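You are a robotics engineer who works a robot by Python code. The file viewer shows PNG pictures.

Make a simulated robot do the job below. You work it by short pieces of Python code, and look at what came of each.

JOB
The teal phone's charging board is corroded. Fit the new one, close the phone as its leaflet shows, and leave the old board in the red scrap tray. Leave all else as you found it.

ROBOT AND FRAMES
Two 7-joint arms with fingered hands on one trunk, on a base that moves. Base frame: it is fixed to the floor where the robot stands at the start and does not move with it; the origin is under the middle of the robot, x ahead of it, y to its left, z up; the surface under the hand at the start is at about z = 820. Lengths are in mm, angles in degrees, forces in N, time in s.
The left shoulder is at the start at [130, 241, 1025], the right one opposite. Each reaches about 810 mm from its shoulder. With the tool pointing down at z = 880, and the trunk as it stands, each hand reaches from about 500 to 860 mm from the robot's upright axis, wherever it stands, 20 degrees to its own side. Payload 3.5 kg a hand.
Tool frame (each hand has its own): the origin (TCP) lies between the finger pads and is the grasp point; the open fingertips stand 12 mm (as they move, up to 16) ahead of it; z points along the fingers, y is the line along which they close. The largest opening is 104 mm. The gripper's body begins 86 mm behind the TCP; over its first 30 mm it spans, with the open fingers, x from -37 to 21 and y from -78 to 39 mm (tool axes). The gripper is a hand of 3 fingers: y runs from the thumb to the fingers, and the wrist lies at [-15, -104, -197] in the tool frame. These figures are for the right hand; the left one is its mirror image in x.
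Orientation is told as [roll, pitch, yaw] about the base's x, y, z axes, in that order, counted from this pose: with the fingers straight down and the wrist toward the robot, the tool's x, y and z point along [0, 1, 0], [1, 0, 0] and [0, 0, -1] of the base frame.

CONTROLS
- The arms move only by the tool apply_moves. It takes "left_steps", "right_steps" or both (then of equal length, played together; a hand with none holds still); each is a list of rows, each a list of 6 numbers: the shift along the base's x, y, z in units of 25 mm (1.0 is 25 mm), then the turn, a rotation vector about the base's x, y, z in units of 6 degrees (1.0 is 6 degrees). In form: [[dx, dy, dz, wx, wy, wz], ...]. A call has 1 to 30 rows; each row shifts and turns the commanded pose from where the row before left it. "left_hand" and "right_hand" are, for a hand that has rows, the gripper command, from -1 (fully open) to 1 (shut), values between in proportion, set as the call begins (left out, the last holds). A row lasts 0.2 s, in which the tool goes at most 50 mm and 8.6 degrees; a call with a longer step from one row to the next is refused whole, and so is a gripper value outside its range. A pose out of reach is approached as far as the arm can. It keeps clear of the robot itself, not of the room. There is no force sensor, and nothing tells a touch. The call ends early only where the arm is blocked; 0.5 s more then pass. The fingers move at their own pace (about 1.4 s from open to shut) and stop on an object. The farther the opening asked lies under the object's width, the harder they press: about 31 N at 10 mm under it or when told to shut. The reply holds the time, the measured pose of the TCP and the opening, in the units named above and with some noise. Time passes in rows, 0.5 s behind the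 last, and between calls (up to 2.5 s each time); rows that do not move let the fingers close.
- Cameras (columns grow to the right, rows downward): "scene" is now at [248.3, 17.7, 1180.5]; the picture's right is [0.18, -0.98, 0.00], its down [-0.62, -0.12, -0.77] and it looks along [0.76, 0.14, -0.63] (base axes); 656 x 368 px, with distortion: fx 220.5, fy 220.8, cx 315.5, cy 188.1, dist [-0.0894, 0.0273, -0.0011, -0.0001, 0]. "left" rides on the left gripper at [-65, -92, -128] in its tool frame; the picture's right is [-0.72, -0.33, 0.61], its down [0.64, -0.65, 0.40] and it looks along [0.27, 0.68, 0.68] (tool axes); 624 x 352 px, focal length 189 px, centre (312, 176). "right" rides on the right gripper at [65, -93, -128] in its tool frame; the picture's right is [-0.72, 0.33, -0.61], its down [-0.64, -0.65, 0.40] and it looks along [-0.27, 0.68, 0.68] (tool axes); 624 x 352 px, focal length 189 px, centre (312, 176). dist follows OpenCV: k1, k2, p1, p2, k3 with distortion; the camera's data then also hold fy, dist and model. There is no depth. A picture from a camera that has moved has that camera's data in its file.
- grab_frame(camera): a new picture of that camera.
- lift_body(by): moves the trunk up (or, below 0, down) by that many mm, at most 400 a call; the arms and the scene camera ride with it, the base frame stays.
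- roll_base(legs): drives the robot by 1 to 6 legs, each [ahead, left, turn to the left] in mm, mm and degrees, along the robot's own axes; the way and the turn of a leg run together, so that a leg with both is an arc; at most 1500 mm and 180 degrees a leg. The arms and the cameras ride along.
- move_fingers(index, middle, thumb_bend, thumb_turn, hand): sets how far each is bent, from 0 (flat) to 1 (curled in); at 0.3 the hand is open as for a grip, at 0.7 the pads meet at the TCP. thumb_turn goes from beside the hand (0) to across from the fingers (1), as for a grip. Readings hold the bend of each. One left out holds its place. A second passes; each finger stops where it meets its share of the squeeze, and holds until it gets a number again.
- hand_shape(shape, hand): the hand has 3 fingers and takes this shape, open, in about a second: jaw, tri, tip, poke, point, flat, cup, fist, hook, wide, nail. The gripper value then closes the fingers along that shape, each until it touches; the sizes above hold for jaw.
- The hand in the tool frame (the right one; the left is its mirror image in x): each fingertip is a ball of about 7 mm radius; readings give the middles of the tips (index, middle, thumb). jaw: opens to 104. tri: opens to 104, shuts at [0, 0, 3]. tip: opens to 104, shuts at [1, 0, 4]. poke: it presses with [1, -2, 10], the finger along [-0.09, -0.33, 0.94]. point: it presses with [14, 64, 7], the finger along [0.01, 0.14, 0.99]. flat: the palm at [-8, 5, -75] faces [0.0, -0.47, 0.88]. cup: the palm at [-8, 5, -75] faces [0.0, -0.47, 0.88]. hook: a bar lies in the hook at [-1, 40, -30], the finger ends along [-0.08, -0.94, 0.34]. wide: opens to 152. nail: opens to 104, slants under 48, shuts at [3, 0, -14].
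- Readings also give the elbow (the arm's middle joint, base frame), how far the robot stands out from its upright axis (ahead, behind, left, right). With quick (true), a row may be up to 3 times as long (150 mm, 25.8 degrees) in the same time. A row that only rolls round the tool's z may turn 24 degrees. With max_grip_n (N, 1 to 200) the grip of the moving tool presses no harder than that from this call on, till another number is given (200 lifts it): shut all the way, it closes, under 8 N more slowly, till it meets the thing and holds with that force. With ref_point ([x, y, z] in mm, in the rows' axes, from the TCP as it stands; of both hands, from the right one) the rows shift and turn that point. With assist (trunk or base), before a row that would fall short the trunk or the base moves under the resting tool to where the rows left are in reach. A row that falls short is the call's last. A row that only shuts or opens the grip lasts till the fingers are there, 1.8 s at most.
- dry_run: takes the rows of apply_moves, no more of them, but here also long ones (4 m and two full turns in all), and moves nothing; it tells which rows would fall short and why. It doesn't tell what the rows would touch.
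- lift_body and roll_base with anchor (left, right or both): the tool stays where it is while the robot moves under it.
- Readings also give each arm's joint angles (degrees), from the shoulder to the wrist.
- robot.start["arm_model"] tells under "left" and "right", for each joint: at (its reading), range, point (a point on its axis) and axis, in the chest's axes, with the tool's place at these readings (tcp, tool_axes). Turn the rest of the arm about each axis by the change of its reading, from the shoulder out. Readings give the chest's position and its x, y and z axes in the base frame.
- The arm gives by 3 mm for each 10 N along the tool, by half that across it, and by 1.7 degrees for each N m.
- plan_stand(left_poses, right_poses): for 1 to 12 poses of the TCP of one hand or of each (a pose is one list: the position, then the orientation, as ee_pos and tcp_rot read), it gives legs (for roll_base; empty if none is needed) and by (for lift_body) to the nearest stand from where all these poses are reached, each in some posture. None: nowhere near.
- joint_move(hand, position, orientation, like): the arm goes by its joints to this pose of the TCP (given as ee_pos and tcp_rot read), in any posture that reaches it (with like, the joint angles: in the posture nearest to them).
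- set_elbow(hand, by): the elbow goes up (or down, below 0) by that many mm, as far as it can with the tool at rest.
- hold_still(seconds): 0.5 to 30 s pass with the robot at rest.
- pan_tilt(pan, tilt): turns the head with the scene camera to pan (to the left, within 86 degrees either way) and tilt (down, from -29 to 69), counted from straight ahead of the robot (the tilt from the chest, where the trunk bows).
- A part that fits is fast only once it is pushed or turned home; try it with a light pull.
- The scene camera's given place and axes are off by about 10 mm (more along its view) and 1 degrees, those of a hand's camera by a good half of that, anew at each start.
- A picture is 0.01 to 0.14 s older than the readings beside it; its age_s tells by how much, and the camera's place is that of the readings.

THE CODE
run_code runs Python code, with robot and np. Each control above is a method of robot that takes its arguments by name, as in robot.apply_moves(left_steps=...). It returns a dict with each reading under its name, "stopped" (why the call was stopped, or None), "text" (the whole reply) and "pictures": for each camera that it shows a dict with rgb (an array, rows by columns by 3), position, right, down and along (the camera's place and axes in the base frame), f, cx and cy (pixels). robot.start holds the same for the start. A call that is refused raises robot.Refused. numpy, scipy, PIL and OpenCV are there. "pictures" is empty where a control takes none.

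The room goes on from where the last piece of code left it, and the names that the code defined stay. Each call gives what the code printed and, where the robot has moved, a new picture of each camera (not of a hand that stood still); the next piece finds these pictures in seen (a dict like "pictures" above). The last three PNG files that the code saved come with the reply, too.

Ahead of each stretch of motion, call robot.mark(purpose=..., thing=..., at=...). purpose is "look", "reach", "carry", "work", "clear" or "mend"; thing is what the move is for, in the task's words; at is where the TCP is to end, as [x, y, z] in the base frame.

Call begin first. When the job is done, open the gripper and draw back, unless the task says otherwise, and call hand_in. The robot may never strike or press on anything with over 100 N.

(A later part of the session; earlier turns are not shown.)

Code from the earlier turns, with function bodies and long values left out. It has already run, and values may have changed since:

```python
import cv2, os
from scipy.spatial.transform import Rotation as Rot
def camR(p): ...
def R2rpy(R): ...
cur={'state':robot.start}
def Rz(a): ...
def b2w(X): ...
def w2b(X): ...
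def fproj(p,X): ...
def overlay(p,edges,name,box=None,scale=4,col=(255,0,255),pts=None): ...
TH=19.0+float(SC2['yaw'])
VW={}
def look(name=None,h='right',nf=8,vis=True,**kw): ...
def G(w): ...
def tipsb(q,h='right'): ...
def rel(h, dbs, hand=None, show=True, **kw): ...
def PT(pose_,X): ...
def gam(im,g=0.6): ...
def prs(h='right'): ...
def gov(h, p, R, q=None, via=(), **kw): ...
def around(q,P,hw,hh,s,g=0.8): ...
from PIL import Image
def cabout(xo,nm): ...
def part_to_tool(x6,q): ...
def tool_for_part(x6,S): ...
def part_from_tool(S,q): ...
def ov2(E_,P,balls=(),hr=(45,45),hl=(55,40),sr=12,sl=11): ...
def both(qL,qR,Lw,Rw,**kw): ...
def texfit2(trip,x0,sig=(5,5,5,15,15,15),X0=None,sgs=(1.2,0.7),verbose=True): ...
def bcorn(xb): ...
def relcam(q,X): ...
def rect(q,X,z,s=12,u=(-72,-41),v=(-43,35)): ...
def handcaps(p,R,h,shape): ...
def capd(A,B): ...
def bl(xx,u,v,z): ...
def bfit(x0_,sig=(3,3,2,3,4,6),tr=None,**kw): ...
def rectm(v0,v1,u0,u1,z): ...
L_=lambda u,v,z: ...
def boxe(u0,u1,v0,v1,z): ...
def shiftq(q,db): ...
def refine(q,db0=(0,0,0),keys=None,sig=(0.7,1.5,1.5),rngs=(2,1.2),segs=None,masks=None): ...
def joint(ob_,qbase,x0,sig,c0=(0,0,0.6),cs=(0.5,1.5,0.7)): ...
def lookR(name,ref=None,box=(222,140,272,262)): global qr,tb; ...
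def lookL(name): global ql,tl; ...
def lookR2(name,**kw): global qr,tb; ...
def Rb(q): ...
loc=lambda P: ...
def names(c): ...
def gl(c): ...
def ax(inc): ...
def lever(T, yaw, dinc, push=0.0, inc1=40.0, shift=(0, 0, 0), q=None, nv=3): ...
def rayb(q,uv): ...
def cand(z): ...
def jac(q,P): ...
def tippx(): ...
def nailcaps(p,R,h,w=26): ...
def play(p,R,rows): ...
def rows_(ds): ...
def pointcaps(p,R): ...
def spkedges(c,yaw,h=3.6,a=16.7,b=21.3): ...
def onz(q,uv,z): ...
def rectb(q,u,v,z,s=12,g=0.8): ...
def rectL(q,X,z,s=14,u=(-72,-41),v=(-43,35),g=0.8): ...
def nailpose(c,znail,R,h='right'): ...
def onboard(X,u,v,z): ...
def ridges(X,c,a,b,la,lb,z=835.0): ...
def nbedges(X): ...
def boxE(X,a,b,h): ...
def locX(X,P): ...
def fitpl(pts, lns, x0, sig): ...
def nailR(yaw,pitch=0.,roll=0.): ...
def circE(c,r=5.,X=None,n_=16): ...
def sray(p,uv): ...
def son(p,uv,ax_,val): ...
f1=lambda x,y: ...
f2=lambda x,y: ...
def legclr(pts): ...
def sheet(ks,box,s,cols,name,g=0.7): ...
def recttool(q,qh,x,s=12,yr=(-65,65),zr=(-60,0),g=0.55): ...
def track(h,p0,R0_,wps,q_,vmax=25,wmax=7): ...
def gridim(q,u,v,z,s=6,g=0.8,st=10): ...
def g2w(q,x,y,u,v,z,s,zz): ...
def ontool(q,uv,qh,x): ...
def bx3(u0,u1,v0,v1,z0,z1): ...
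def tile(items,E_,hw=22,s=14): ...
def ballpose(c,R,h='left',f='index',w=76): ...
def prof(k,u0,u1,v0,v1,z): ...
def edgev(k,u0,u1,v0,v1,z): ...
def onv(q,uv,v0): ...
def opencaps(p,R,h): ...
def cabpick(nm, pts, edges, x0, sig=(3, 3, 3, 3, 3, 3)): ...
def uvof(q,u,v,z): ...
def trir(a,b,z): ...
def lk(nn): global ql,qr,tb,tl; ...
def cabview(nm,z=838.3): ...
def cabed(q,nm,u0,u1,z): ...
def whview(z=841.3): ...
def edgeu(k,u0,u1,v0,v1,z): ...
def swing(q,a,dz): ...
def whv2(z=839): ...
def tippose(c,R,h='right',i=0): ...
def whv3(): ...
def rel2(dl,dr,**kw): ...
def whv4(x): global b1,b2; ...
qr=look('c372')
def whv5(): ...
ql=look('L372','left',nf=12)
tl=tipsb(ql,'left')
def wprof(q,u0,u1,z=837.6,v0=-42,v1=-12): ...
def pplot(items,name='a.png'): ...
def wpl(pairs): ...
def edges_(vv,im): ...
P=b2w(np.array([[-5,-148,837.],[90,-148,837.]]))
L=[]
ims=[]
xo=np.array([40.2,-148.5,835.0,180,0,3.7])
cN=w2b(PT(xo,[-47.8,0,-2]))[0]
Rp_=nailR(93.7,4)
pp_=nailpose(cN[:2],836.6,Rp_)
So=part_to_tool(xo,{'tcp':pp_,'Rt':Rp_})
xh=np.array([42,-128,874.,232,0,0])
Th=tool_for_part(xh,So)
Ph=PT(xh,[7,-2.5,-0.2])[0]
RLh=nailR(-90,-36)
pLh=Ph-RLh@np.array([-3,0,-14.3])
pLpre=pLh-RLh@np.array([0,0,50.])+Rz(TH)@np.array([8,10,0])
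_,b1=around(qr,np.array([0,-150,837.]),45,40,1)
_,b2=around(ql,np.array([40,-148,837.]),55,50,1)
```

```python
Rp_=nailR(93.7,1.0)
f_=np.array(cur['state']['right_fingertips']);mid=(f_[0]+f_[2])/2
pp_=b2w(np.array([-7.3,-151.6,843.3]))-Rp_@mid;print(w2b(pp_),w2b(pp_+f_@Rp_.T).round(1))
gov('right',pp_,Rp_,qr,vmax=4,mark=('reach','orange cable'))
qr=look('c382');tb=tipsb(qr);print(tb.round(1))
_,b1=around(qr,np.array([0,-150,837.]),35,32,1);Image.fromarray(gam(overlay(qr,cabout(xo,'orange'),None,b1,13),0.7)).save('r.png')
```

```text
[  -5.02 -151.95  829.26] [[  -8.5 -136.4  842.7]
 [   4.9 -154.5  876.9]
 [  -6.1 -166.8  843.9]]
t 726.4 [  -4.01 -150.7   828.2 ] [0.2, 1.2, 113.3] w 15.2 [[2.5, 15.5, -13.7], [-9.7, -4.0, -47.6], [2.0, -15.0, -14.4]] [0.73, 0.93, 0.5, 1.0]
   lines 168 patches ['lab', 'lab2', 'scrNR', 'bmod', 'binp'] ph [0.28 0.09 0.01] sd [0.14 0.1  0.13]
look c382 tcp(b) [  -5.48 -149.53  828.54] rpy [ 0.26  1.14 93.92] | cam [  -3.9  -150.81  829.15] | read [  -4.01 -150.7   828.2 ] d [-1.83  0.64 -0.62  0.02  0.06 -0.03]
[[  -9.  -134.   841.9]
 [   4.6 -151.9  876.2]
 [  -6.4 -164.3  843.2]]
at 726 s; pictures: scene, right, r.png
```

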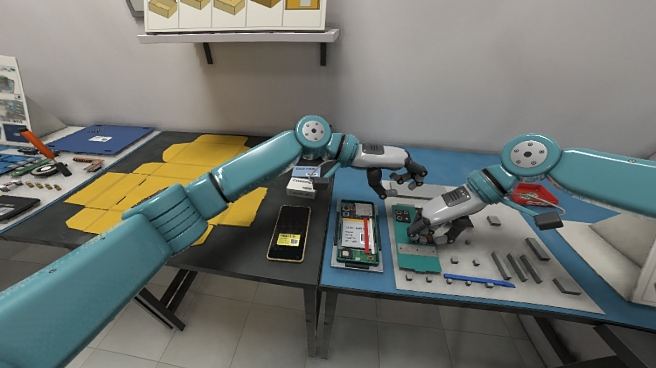

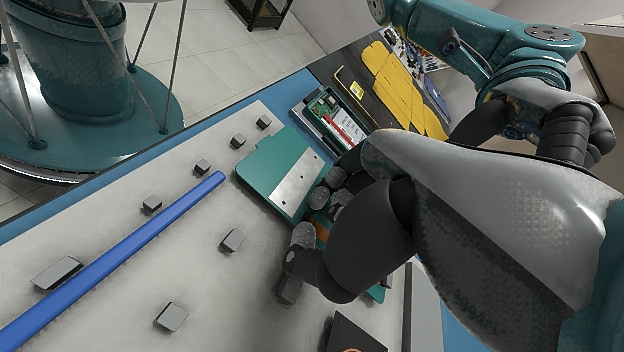

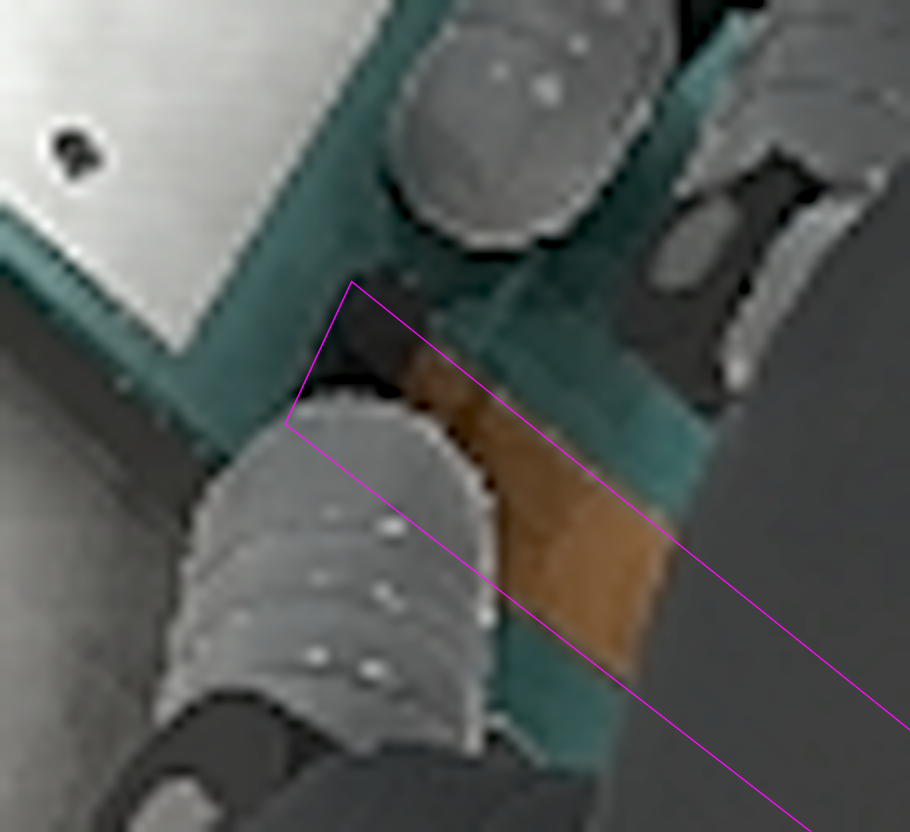

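```python
robot.mark(purpose='reach',thing='orange cable',at=[float(v) for v in qr['tcp']+Rz(TH)@np.array([0,-1,0.])])
rel('right',[(0,-1.0,0),(0,0,0)],hand=1,max_grip_n=4)
rel('right',[(0,0,0)])
qr=look('c383');tb=tipsb(qr);print(tb.round(1))
_,b1=around(qr,np.array([0,-150,837.]),35,32,1);Image.fromarray(gam(overlay(qr,cabout(xo,'orange'),None,b1,13),0.7)).save('r.png')
```

```text
t 727.9 stop None [  -3.38 -152.83  829.6 ] [0.2, 1.2, 113.3] w 5.2 [[3.3, 8.8, -13.0], [-8.5, -3.9, -54.5], [1.8, -12.5, -15.4]]
t 728.3 stop None [  -3.35 -152.74  829.6 ] [0.2, 1.2, 113.3] w 5.1 [[3.3, 8.8, -13.0], [-8.7, -2.9, -55.4], [1.8, -12.5, -15.4]]
   lines 166 patches ['lab', 'lab2', 'scrNR', 'bmod', 'binp'] ph [0.32 0.07 0.  ] sd [0.17 0.1  0.15]
look c383 tcp(b) [  -5.2  -151.66  829.99] rpy [ 0.31  1.16 93.97] | cam [  -4.2  -152.48  830.32] | read [  -3.35 -152.74  829.6 ] d [-1.18  0.48 -0.31 -0.    0.07 -0.07]
[[  -9.  -142.8  842.8]
 [   3.9 -152.8  885.4]
 [  -6.1 -163.9  845.6]]
at 728 s; pictures: scene, right, r.png
```

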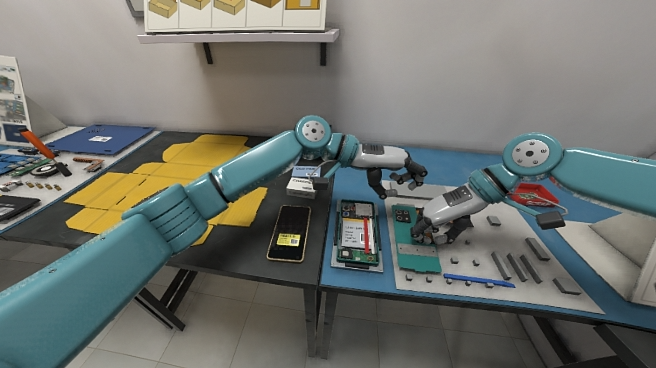

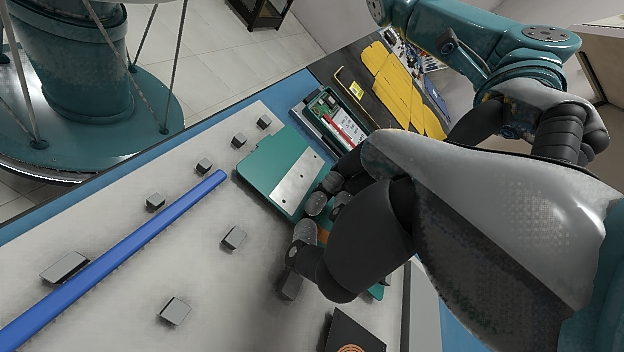

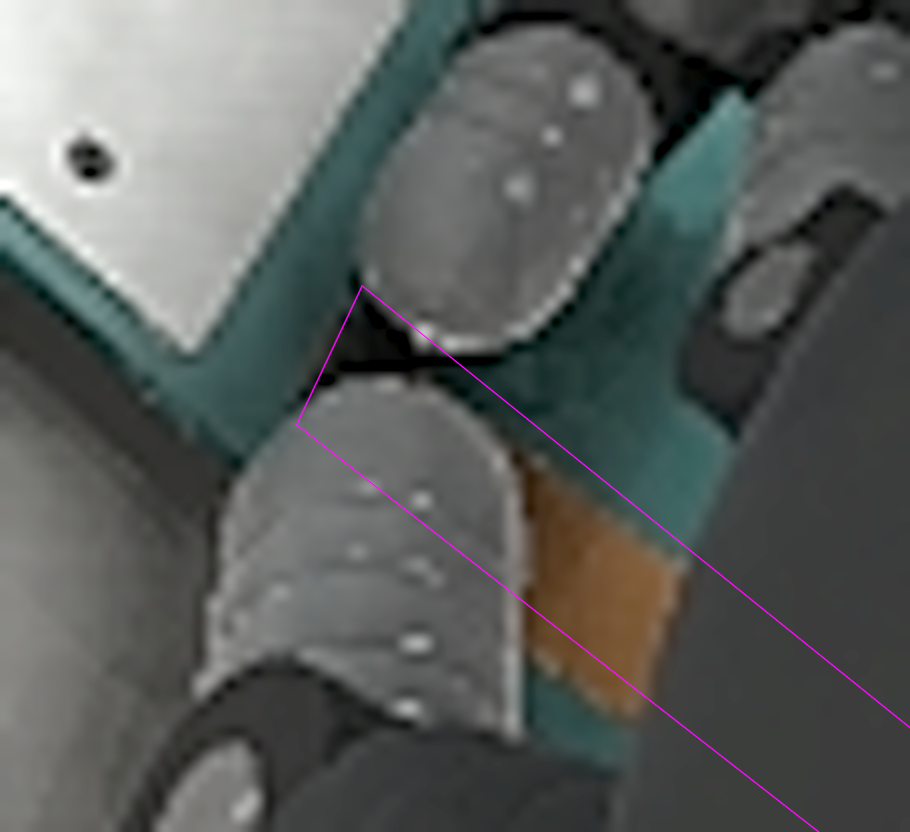

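```python
xo=np.array([40.2,-149.7,835.2,180,0,4.6]);So=part_to_tool(xo,qr)
robot.mark(purpose='carry',thing='orange cable',at=[float(v) for v in qr['tcp']+[0,0,16]])
rel('right',[(0,0,3),(0,0.5,6),(0,1,7)])
lk(384);xp=part_from_tool(So,qr);print(xp)
def ovo(x,hr=(40,36),hl=(55,50),sr=11,sl=9,dl=0):
    global b1,b2
    _,b1=around(qr,w2b(PT(x,[-20,0,0]))[0],hr[0],hr[1],1);Image.fromarray(gam(overlay(qr,cabout(x,'orange'),None,b1,sr),0.7)).save('r.png')
    _,b2=around(ql,w2b(PT(x,[dl,0,0]))[0],hl[0],hl[1],1);print(b1,b2);Image.fromarray(gam(overlay(ql,cabout(x,'orange'),None,b2,sl),0.7)).save('l.png')
ovo(xp)
```

```text
t 729.3 stop None [  -4.03 -151.97  843.3 ] [0.2, 1.2, 113.3] w 5.1 [[3.3, 8.8, -13.0], [-8.7, -2.9, -55.4], [1.8, -12.5, -15.4]]
   lines 166 patches ['lab', 'lab2', 'scrNR', 'bmod', 'binp'] ph [0.17 0.2  0.06] sd [0.17 0.14 0.15]
look c384 tcp(b) [  -5.02 -150.62  844.3 ] rpy [ 0.29  1.07 93.99] | cam [  -5.55 -151.47  844.64] | read [  -4.03 -151.97  843.3 ] d [ 0.04  1.01 -0.35  0.   -0.02 -0.09]
   lines 109 patches [] ph [0.75 0.08 0.02] sd [0.41 0.24 0.41]
look L384 tcp(b) [ 61.12 -92.19 903.7 ] rpy [ -0.13 -35.11 -89.95] | cam [ 60.9  -94.23 901.72] | read [ 61.51 -93.19 901.6 ] d [-0.51  1.97  1.94  0.02 -0.05  0.  ]
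R [[-8.9, -141.8, 857.2], [4.1, -151.9, 899.7], [-5.9, -162.9, 859.9]] L [[58.8, -99.5, 925.3], [70.2, -61.7, 940.2], [59.5, -68.0, 904.4]]
[  40.38 -148.65  849.53 -179.91   -0.02    4.62]
(287, 202, 367, 274) (309, 160, 419, 260)
at 729 s; pictures: scene, right, r.png, l.png
```

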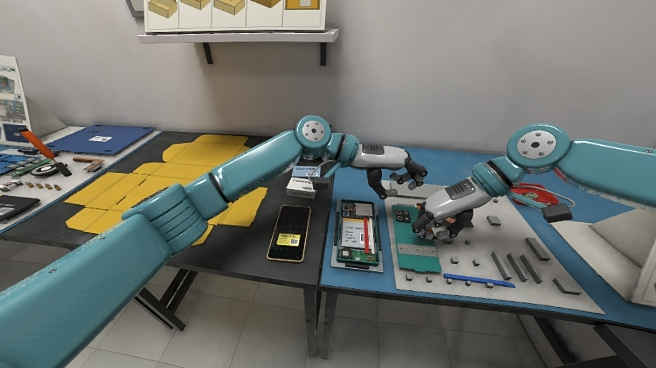

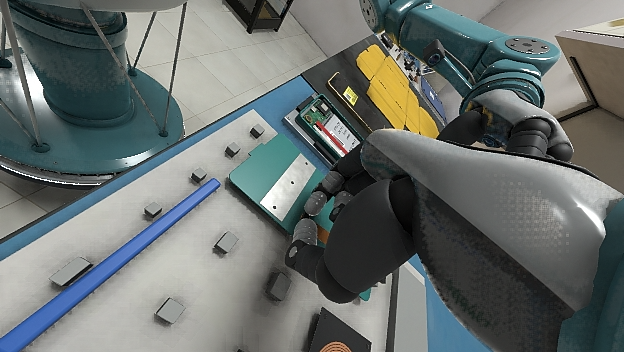

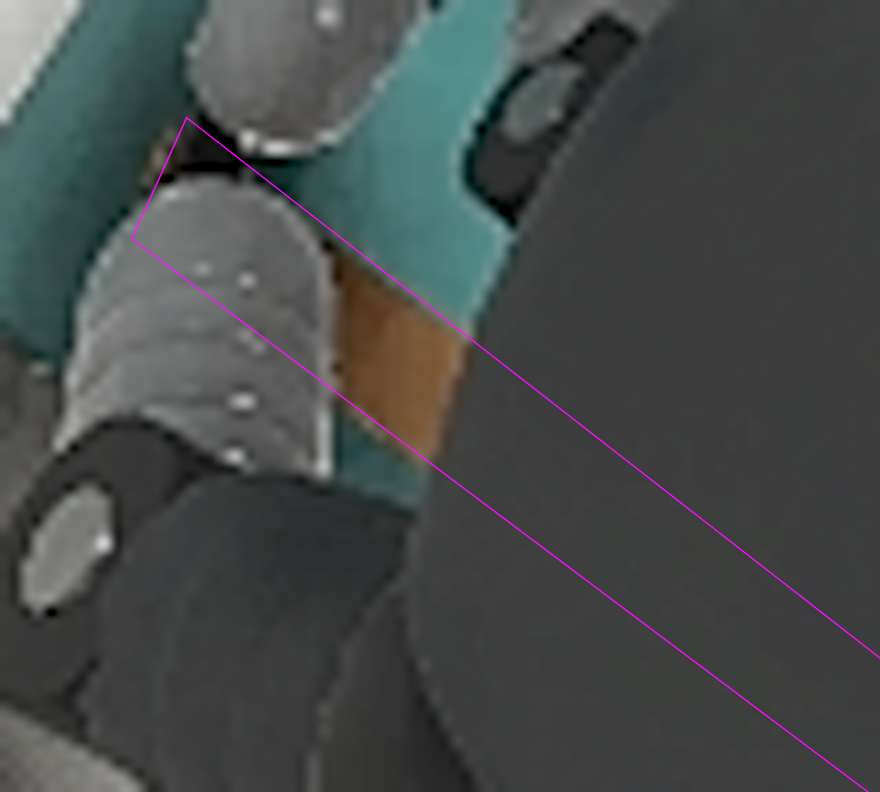

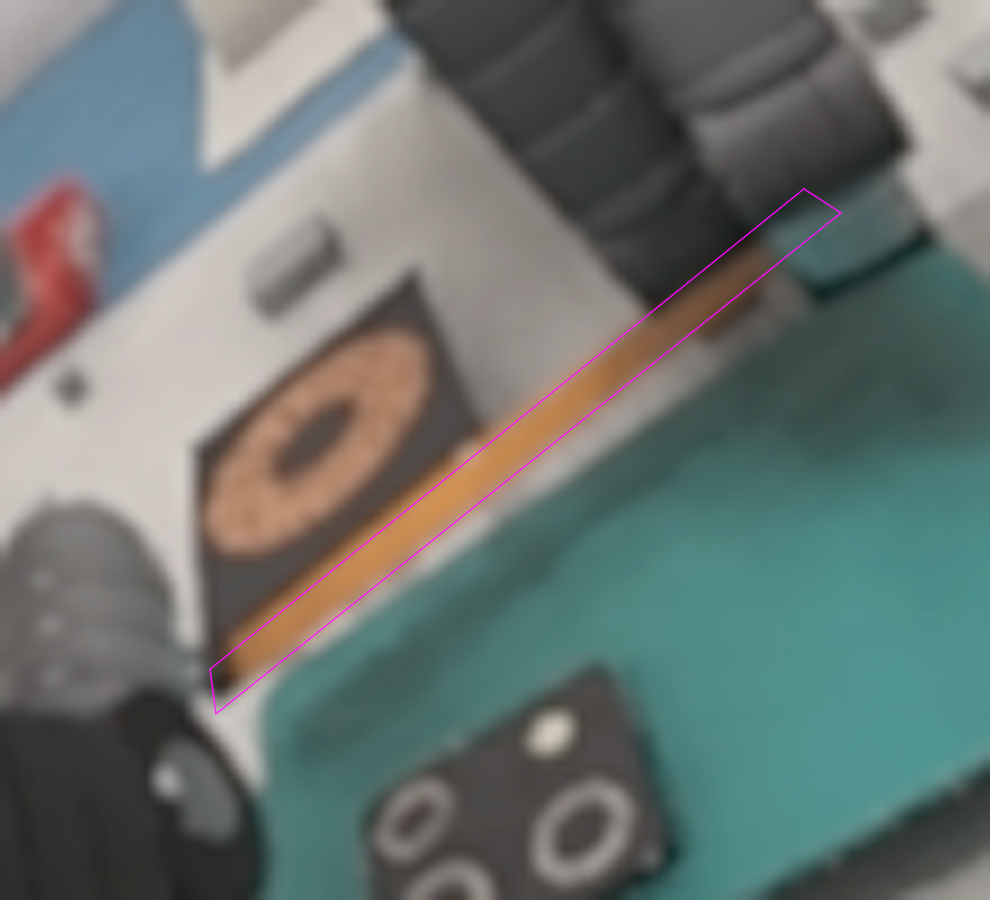

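```python
xh=np.array([42,-130,876.,231,0,0]);Th=tool_for_part(xh,So);print(w2b(Th[0]),R2rpy(Rz(-TH)@Th[1]))
Tm=tool_for_part(np.array([41.3,-138,868.,205,0,2]),So)
gov('right',Th[0],Th[1],qr,via=[Tm],vmax=10,wmax=6.5,mark=('carry','orange cable'))
lk(385);xp=part_from_tool(So,qr);print(xp);ovo(xp,hl=(65,60),sl=8)
```

```text
[  -3.41 -124.89  874.03] [  1.07 -49.83  89.02]
t 731.7 [  -0.76 -124.72  873.2 ] [0.8, -49.9, 108.4] w 5.0 [[3.3, 8.8, -13.0], [-8.7, -2.9, -55.4], [2.2, -12.3, -14.9]] [0.75, 0.98, 0.5, 1.0]
   lines 142 patches ['bLi', 'bmod', 'binp'] ph [ 0.44  0.01 -0.08] sd [0.1  0.09 0.1 ]
look c385 tcp(b) [  -2.31 -124.19  875.84] rpy [  0.68 -49.83  89.28] | cam [  -1.71 -124.28  874.62] | read [  -0.76 -124.72  873.2 ] d [-0.58 -0.12  1.21  0.   -0.02  0.01]
   lines 119 patches [] ph [0.75 0.08 0.02] sd [0.3  0.16 0.29]
look L385 tcp(b) [ 60.99 -92.3  903.6 ] rpy [ -0.1  -35.12 -89.97] | cam [ 60.95 -94.13 901.83] | read [ 61.55 -93.1  901.7 ] d [-0.59  1.75  1.69  0.02 -0.06 -0.01]
R [[-5.5, -128.4, 891.0], [6.5, -168.4, 909.3], [-4.6, -143.5, 876.1]] L [[58.6, -99.6, 925.2], [70.1, -61.8, 940.1], [59.4, -68.1, 904.3]]
[  43.09 -129.33  878.01 -129.01   -0.25   -0.04]
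(287, 202, 367, 274) (283, 141, 413, 261)
at 732 s; pictures: scene, right, r.png, l.png
```

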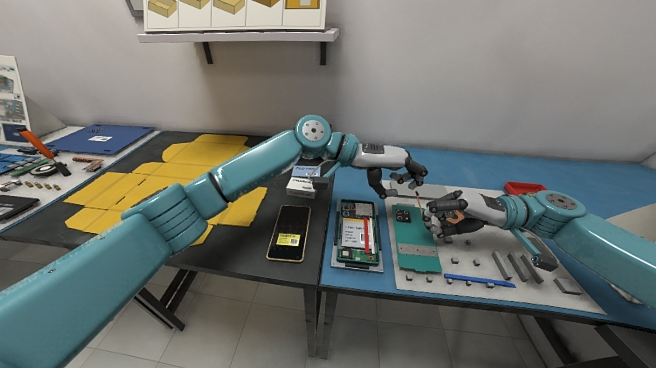

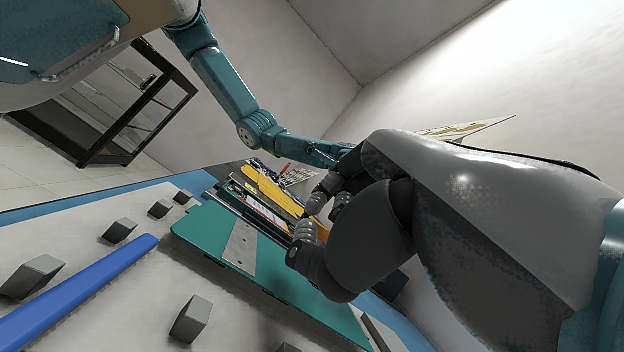

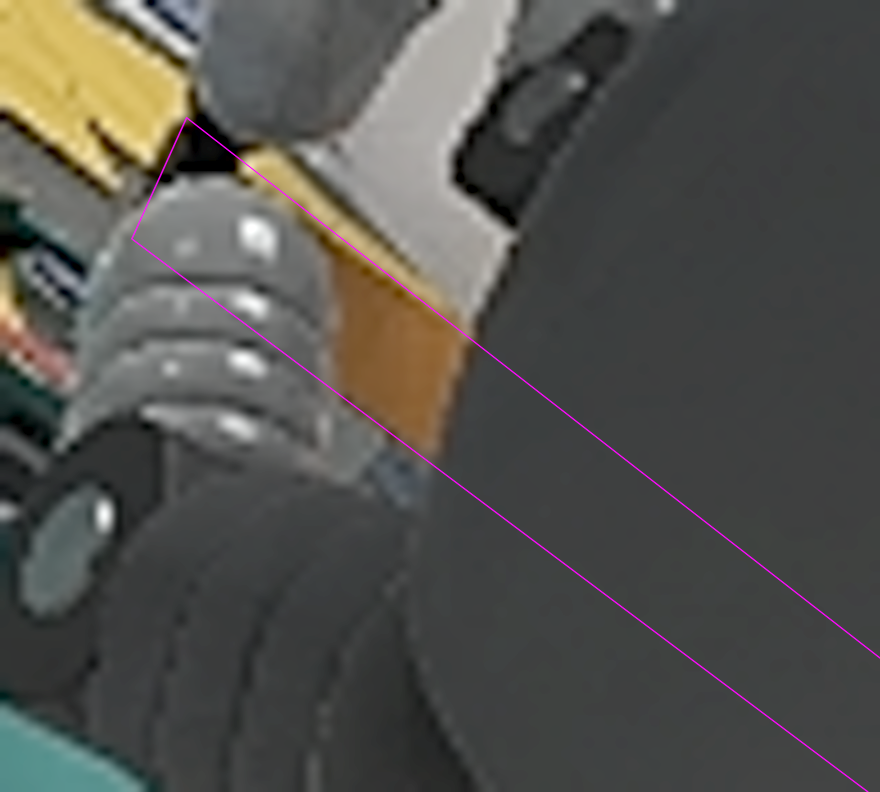

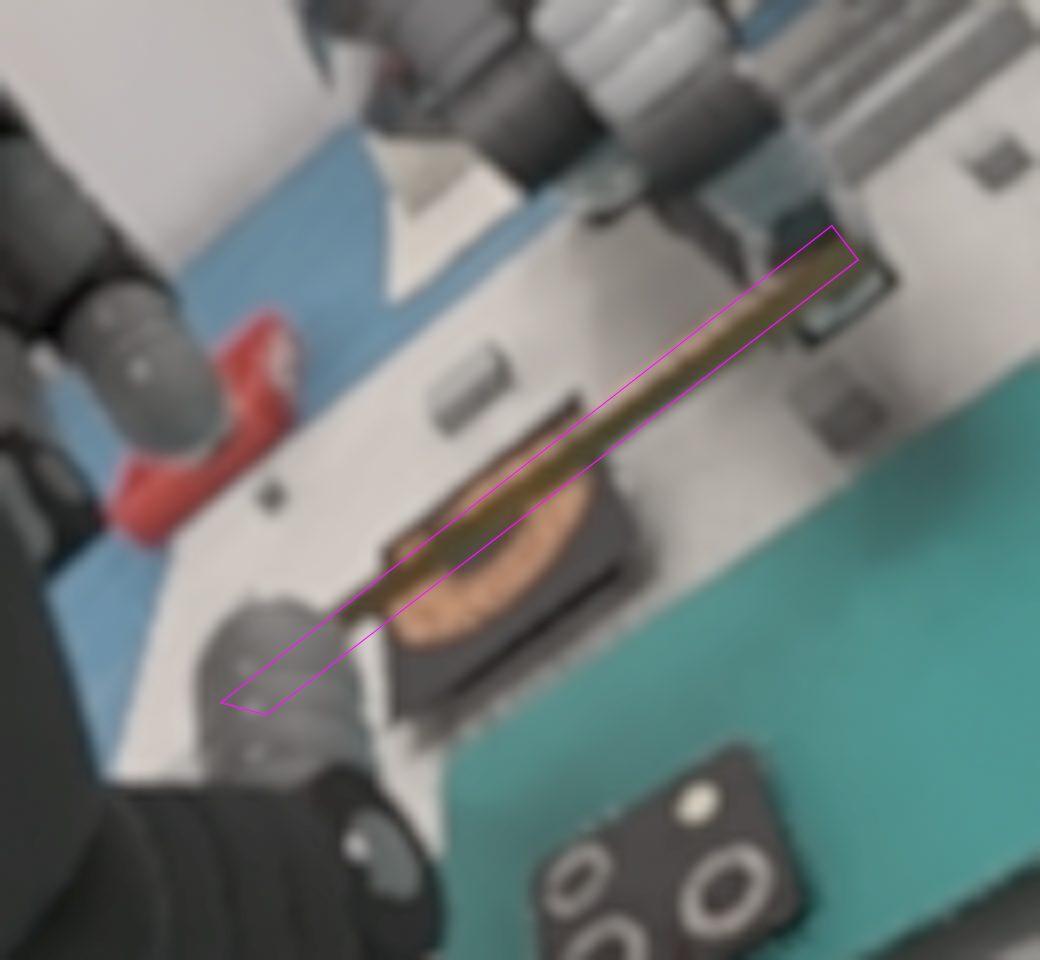

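```python
Ph=PT(xp,[7,-2.2,0])[0];RLh=nailR(-90,-37)
fl=np.array(cur['state']['left_fingertips']);midl=(fl[0]+fl[2])/2;print(midl)
pLh=Ph-RLh@midl;up_=PT(xp,[0,-1,0])[0]-PT(xp,[0,0,0])[0]
print(w2b(pLh),capd(nailcaps(qr['tcp'],qr['Rt'],'right',6),nailcaps(pLh,RLh,'left',22)))
gov('left',pLh,RLh,ql,via=[(pLh+up_*20,RLh)],vmax=14,mark=('reach','orange cable'))
lk(386);xp=part_from_tool(So,qr);print(xp);ovo(xp,hl=(65,60),sl=8)
def inpart(x,Pb): 
    Rp=Rot.from_euler('xyz',x[3:6],degrees=True).as_matrix();return (np.array(Pb)-x[:3])@Rp
print(inpart(xp,tl).round(1))
```

```text
[ -2.   -0.5 -14. ]
[  52.08 -136.78  868.87] (np.float64(13.6), 4, 1)
t 733.4 [  53.49 -139.22  867.1 ] [0.0, -36.9, -70.9] w 21.1 [[-2.4, 18.4, -13.5], [9.0, -4.0, -47.4], [-1.6, -19.4, -14.5]] [0.72, 0.93, 0.5, 1.0]
   lines 140 patches ['bmod', 'binp'] ph [ 0.36  0.04 -0.06] sd [0.09 0.09 0.09]
look c386 tcp(b) [  -2.37 -124.02  875.77] rpy [  0.7  -49.73  89.28] | cam [  -1.8  -124.05  874.6 ] | read [  -0.92 -124.56  873.2 ] d [-0.52 -0.16  1.21 -0.02 -0.03  0.01]
   lines 193 patches [] ph [0.75 0.08 0.02] sd [0.27 0.1  0.12]
look L386 tcp(b) [  52.93 -139.17  869.08] rpy [  0.12 -36.91 -90.04] | cam [  53.94 -140.34  867.47] | read [  53.49 -139.22  867.1 ] d [-1.52  0.53  1.79  0.02  0.08  0.12]
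R [[-5.6, -128.2, 890.9], [6.5, -168.2, 909.3], [-4.6, -143.3, 876.0]] L [[50.5, -145.8, 890.9], [61.9, -107.5, 904.6], [51.3, -115.0, 869.0]]
[  43.03 -129.15  877.93 -129.11   -0.23   -0.02]
(287, 202, 367, 274) (251, 143, 381, 263)
[[  7.5   0.4 -21.1]
 [ 18.9 -34.3   0. ]
 [  8.2  -2.   16.7]]
at 733 s; pictures: scene, left, r.png, l.png
```

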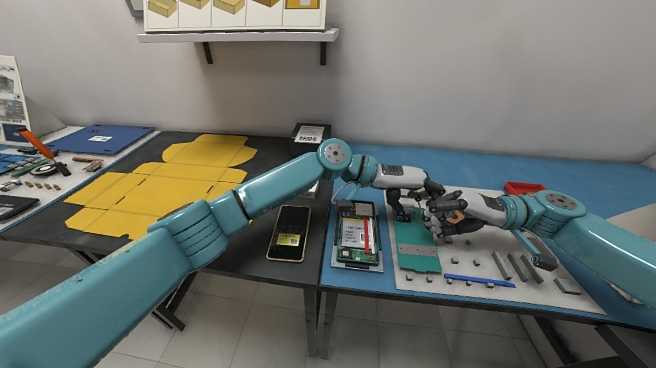

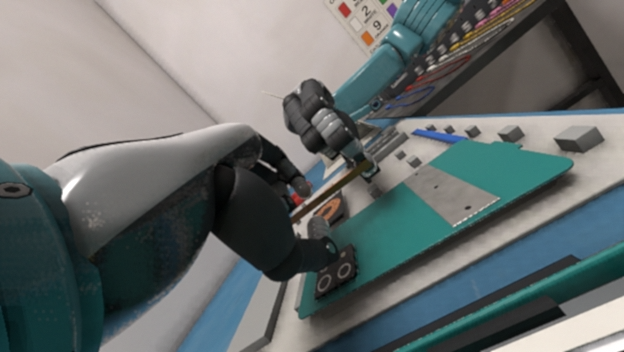

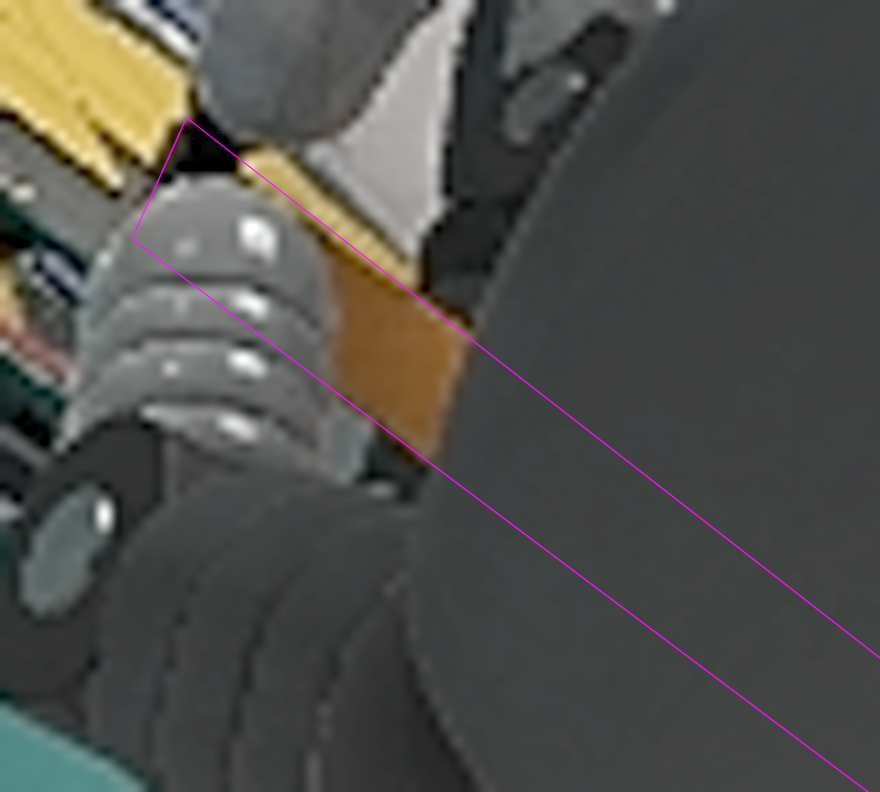

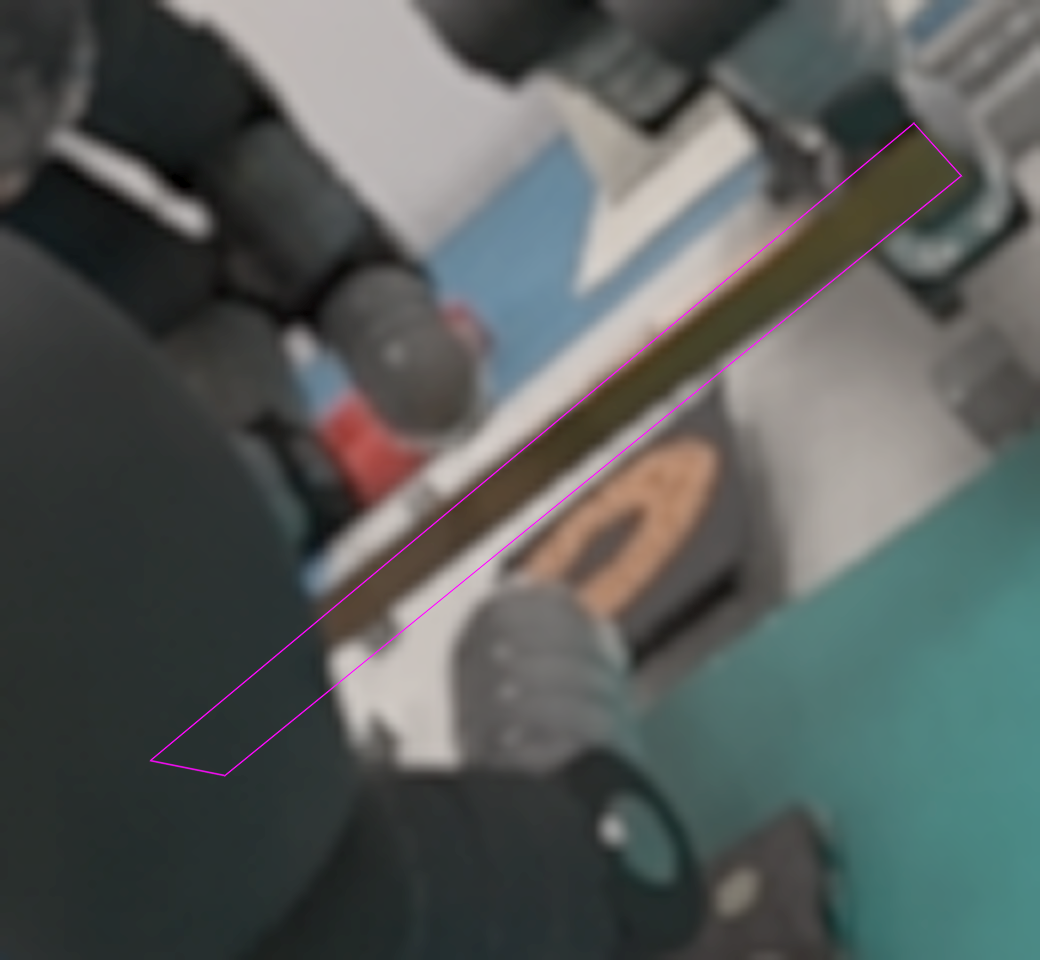

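```python
upb=Rz(-TH)@up_;print(upb)
robot.mark(purpose='reach',thing='orange cable',at=[float(v) for v in ql['tcp']+1.5*up_])
rel('left',[tuple(1.5*upb),(0,0,0)],hand=1,max_grip_n=4)
rel('left',[(0,0,0),(0,0,0)])
lk(387);xp=part_from_tool(So,qr);ovo(xp,hl=(65,60),sl=8);print(inpart(xp,tl).round(1));prs('right')
```

```text
[-0.    0.63  0.78]
t 734.3 stop None [  54.34 -137.08  866.9 ] [0.0, -36.9, -70.9] w 7.0 [[-3.8, 9.2, -13.5], [9.0, -4.0, -47.4], [-3.1, -13.4, -14.6]]
t 735.3 stop None [  54.15 -137.33  866.9 ] [0.0, -36.9, -70.9] w 0.1 [[-3.7, 4.0, -13.9], [9.3, -3.3, -49.9], [-1.9, -9.0, -15.5]]
   lines 141 patches ['bmod', 'binp'] ph [ 0.37  0.04 -0.06] sd [0.09 0.09 0.09]
look c387 tcp(b) [  -2.37 -124.    875.77] rpy [  0.7  -49.75  89.28] | cam [  -1.81 -124.04  874.54] | read [  -0.89 -124.47  873.1 ] d [-0.53 -0.15  1.27 -0.02 -0.03  0.01]
   lines 203 patches [] ph [0.75 0.08 0.02] sd [0.22 0.07 0.12]
look L387 tcp(b) [  52.63 -137.21  870.23] rpy [  0.03 -36.8  -90.04] | cam [  53.41 -138.04  868.96] | read [  54.15 -137.33  866.9 ] d [-1.06  0.42  1.41  0.    0.08  0.06]
R [[-5.5, -129.2, 890.7], [6.5, -168.2, 909.3], [-4.4, -143.6, 875.4]] L [[48.9, -132.1, 883.8], [61.9, -104.7, 908.2], [50.7, -120.7, 877.3]]
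(287, 202, 367, 274) (252, 143, 382, 263)
[[  5.9  -2.6  -6. ]
 [ 19.  -38.9  -0.1]
 [  7.7  -4.8   7. ]]
t 735.3 [  -0.89 -124.47  873.1 ] [0.6, -49.9, 108.7] w 4.8 [[3.2, 8.0, -13.6], [-8.7, -2.9, -55.4], [2.0, -12.9, -14.7]] [0.75, 0.98, 0.5, 1.0]
at 735 s; pictures: scene, left, r.png, l.png
```

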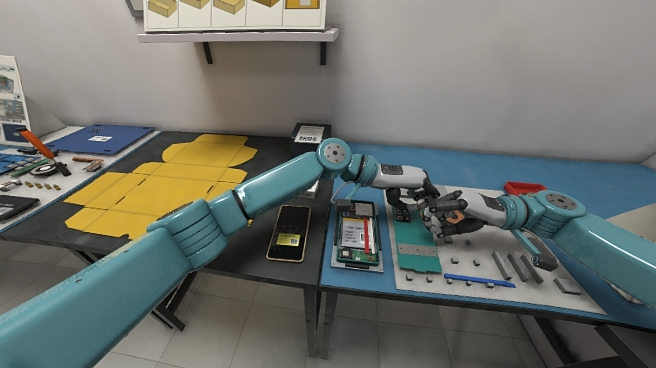

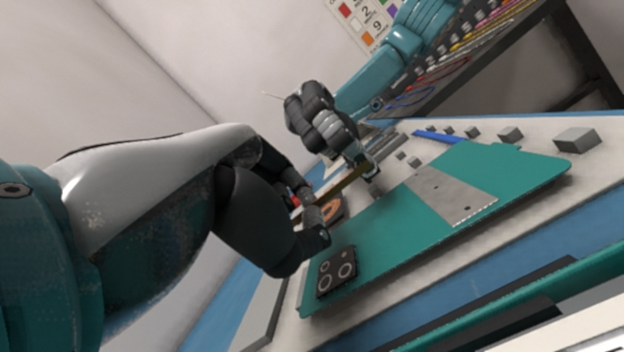

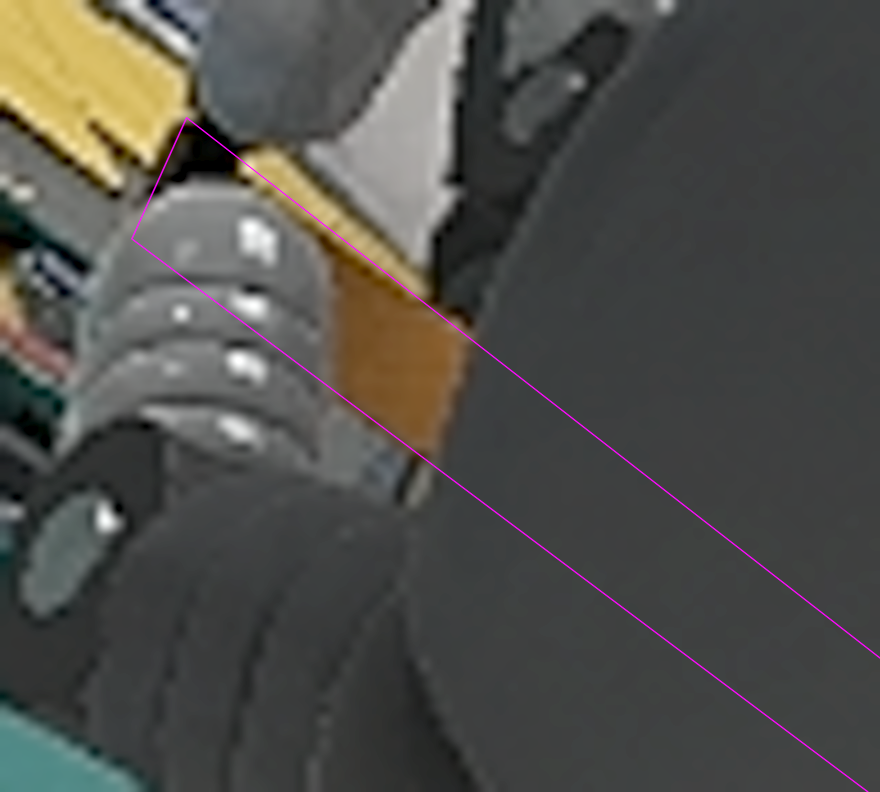

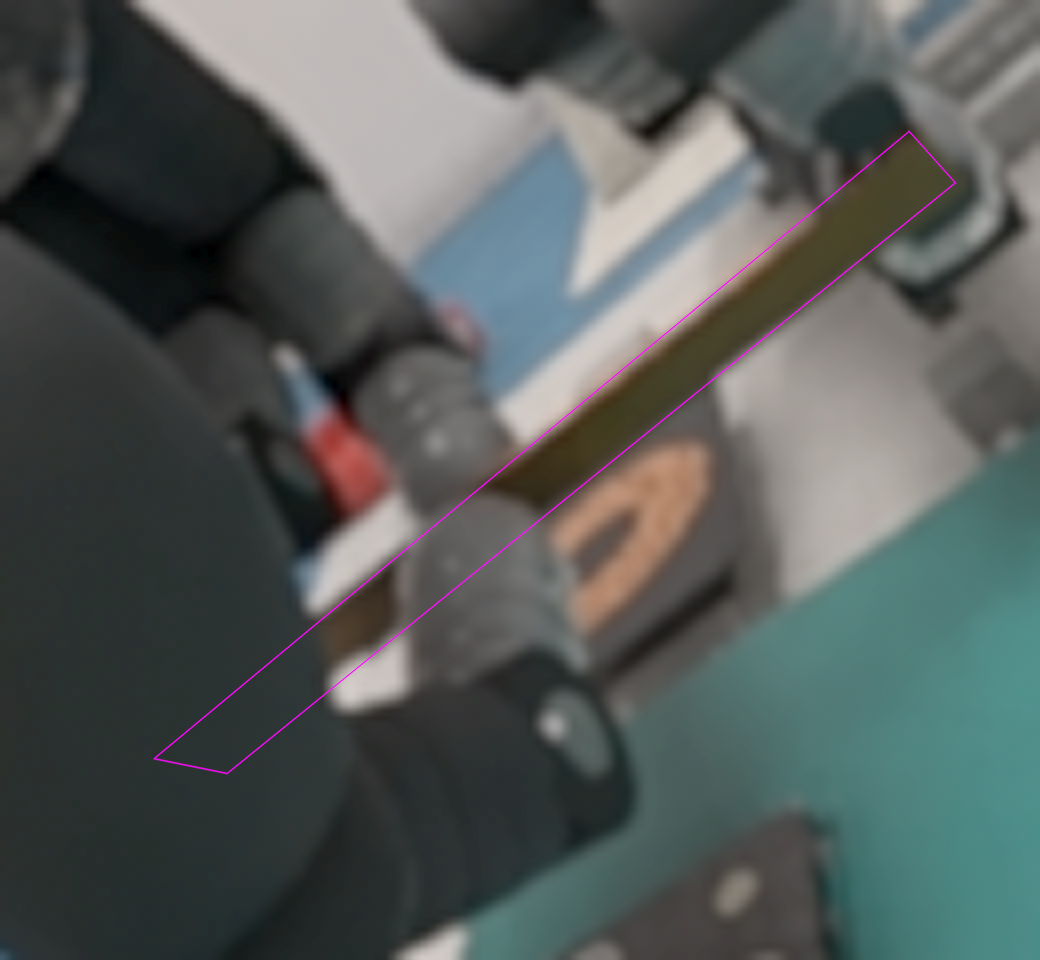

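```python
robot.mark(purpose='mend',thing='orange cable',at=[float(v) for v in ql['tcp']-2*up_])
nb=Rot.from_euler('xyz',xp[3:6],degrees=True).as_matrix()[:,2];print(nb)
rel('left',[(0,0,0),tuple(-1.9*upb)],hand=G(6),max_grip_n=4)
rel('left',[(0,0,0)],hand=1,max_grip_n=4)
lk(388);xp=part_from_tool(So,qr);ovo(xp,hl=(65,60),sl=8);print(inpart(xp,tl).round(1));prs('right')
```

```text
[ 0.    0.78 -0.63]
t 736.7 stop None [  51.97 -139.33  866.4 ] [0.0, -36.9, -70.9] w 6.9 [[-2.5, 9.9, -13.6], [7.4, -4.3, -48.2], [-2.1, -10.1, -14.5]]
t 737.6 stop None [  52.19 -139.3   866.4 ] [0.0, -36.9, -70.9] w 0.0 [[-4.0, 5.0, -14.0], [8.4, -4.3, -49.2], [-2.9, -7.7, -16.7]]
   lines 139 patches ['bmod', 'binp'] ph [ 0.36  0.04 -0.06] sd [0.09 0.09 0.09]
look c388 tcp(b) [  -2.47 -123.98  875.73] rpy [  0.71 -49.74  89.28] | cam [  -1.94 -123.99  874.53] | read [  -0.98 -124.43  873.1 ] d [-0.51 -0.16  1.25 -0.02 -0.03 -0.  ]
   lines 194 patches [] ph [0.75 0.08 0.02] sd [0.25 0.09 0.12]
look L388 tcp(b) [  51.73 -139.38  868.66] rpy [  0.1  -36.81 -89.94] | cam [  53.41 -139.3   867.55] | read [  52.19 -139.3   866.4 ] d [-1.73 -0.8   1.15  0.03 -0.01  0.08]
R [[-5.6, -129.2, 890.6], [6.4, -168.2, 909.2], [-4.5, -143.5, 875.4]] L [[47.7, -135.0, 882.9], [60.0, -106.4, 905.5], [48.8, -123.2, 877.4]]
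(287, 202, 367, 274) (250, 144, 380, 264)
[[  4.8  -0.1  -7.7]
 [ 17.2 -35.7   0.2]
 [  5.8  -3.3   4.9]]
t 737.6 [  -0.98 -124.43  873.1 ] [0.8, -49.8, 108.6] w 4.8 [[3.2, 8.0, -13.6], [-8.7, -2.9, -55.4], [2.0, -12.9, -14.7]] [0.75, 0.98, 0.5, 1.0]
at 738 s; pictures: scene, r.png, l.png
```

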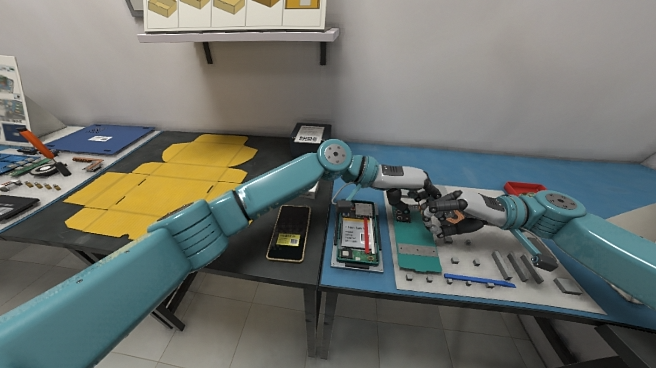

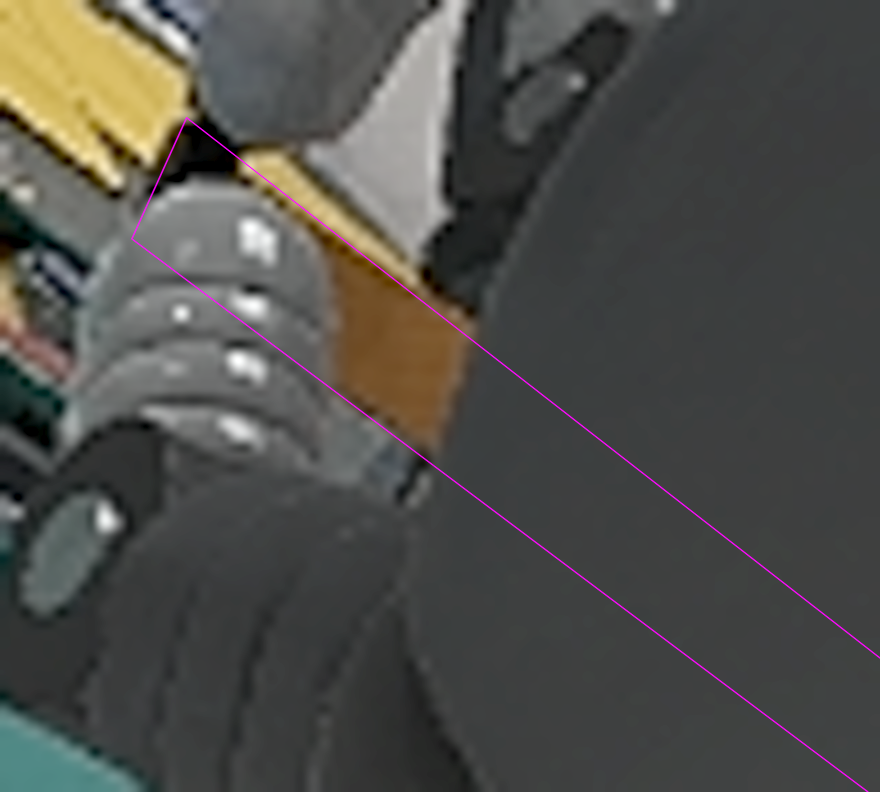

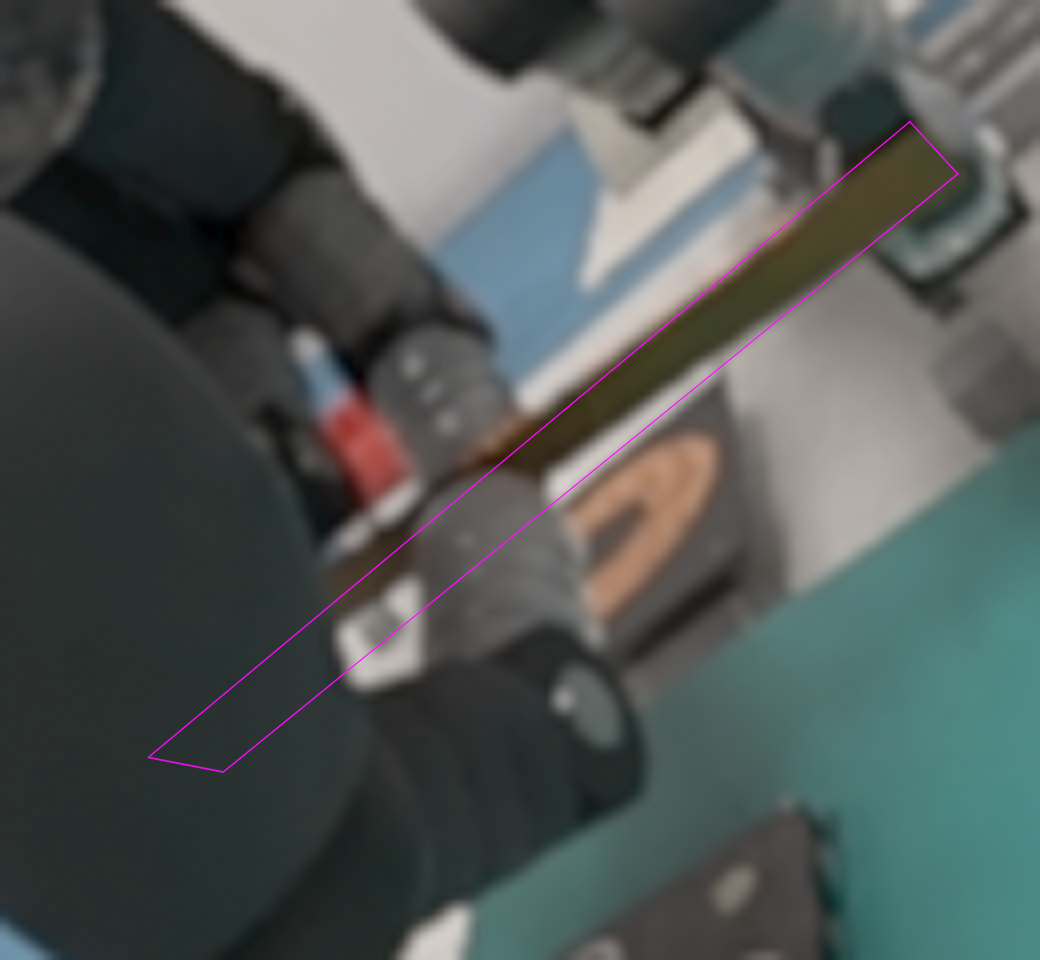

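```python
bk=-(Rz(-TH)@qr['Rt'])[:,2];print(bk)
robot.mark(purpose='clear',thing='orange cable',at=[float(v) for v in qr['tcp']-qr['Rt'][:,2]*30])
rel('right',[(0,0,0),(0,0,0),tuple(bk*6),tuple(bk*12+[-6,0,0]),tuple(bk*12+[-8,0,0])],hand=G(26),max_grip_n=4)
lk(389);ovo(xp,hr=(55,50),sr=9,hl=(65,60),sl=8);prs('left')
```

```text
[ 0.   -0.76  0.65]
t 739.9 stop None [ -14.9  -146.69  892.1 ] [0.8, -49.8, 108.6] w 25.2 [[2.4, 20.2, -13.6], [-9.2, -2.8, -46.9], [1.4, -20.4, -14.6]]
   lines 139 patches ['bmod', 'binp'] ph [ 0.31  0.08 -0.01] sd [0.12 0.15 0.14]
look c389 tcp(b) [ -16.4  -145.54  894.91] rpy [  0.72 -49.76  89.19] | cam [ -16.4  -146.6   893.28] | read [ -14.9  -146.69  892.1 ] d [-0.48  1.    1.6   0.01 -0.01 -0.05]
   lines 188 patches [] ph [0.75 0.08 0.02] sd [0.25 0.08 0.11]
look L389 tcp(b) [  51.86 -139.4   868.38] rpy [  0.01 -36.78 -89.91] | cam [  53.47 -139.26  867.32] | read [  52.19 -139.3   866.1 ] d [-1.6  -0.84  1.23  0.06  0.03  0.07]
R [[-18.6, -142.9, 919.1], [-7.1, -183.2, 923.0], [-18.0, -169.9, 888.8]] L [[47.8, -135.0, 882.6], [60.3, -103.5, 909.6], [49.6, -123.8, 878.1]]
(262, 202, 372, 302) (250, 143, 380, 263)
t 739.9 [  52.19 -139.3   866.1 ] [-0.1, -36.9, -70.9] w 0.0 [[-4.0, 5.0, -14.0], [8.5, -4.1, -54.5], [-2.2, -6.7, -17.1]] [0.76, 0.98, 0.5, 1.0]
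at 740 s; pictures: scene, right, r.png, l.png
```

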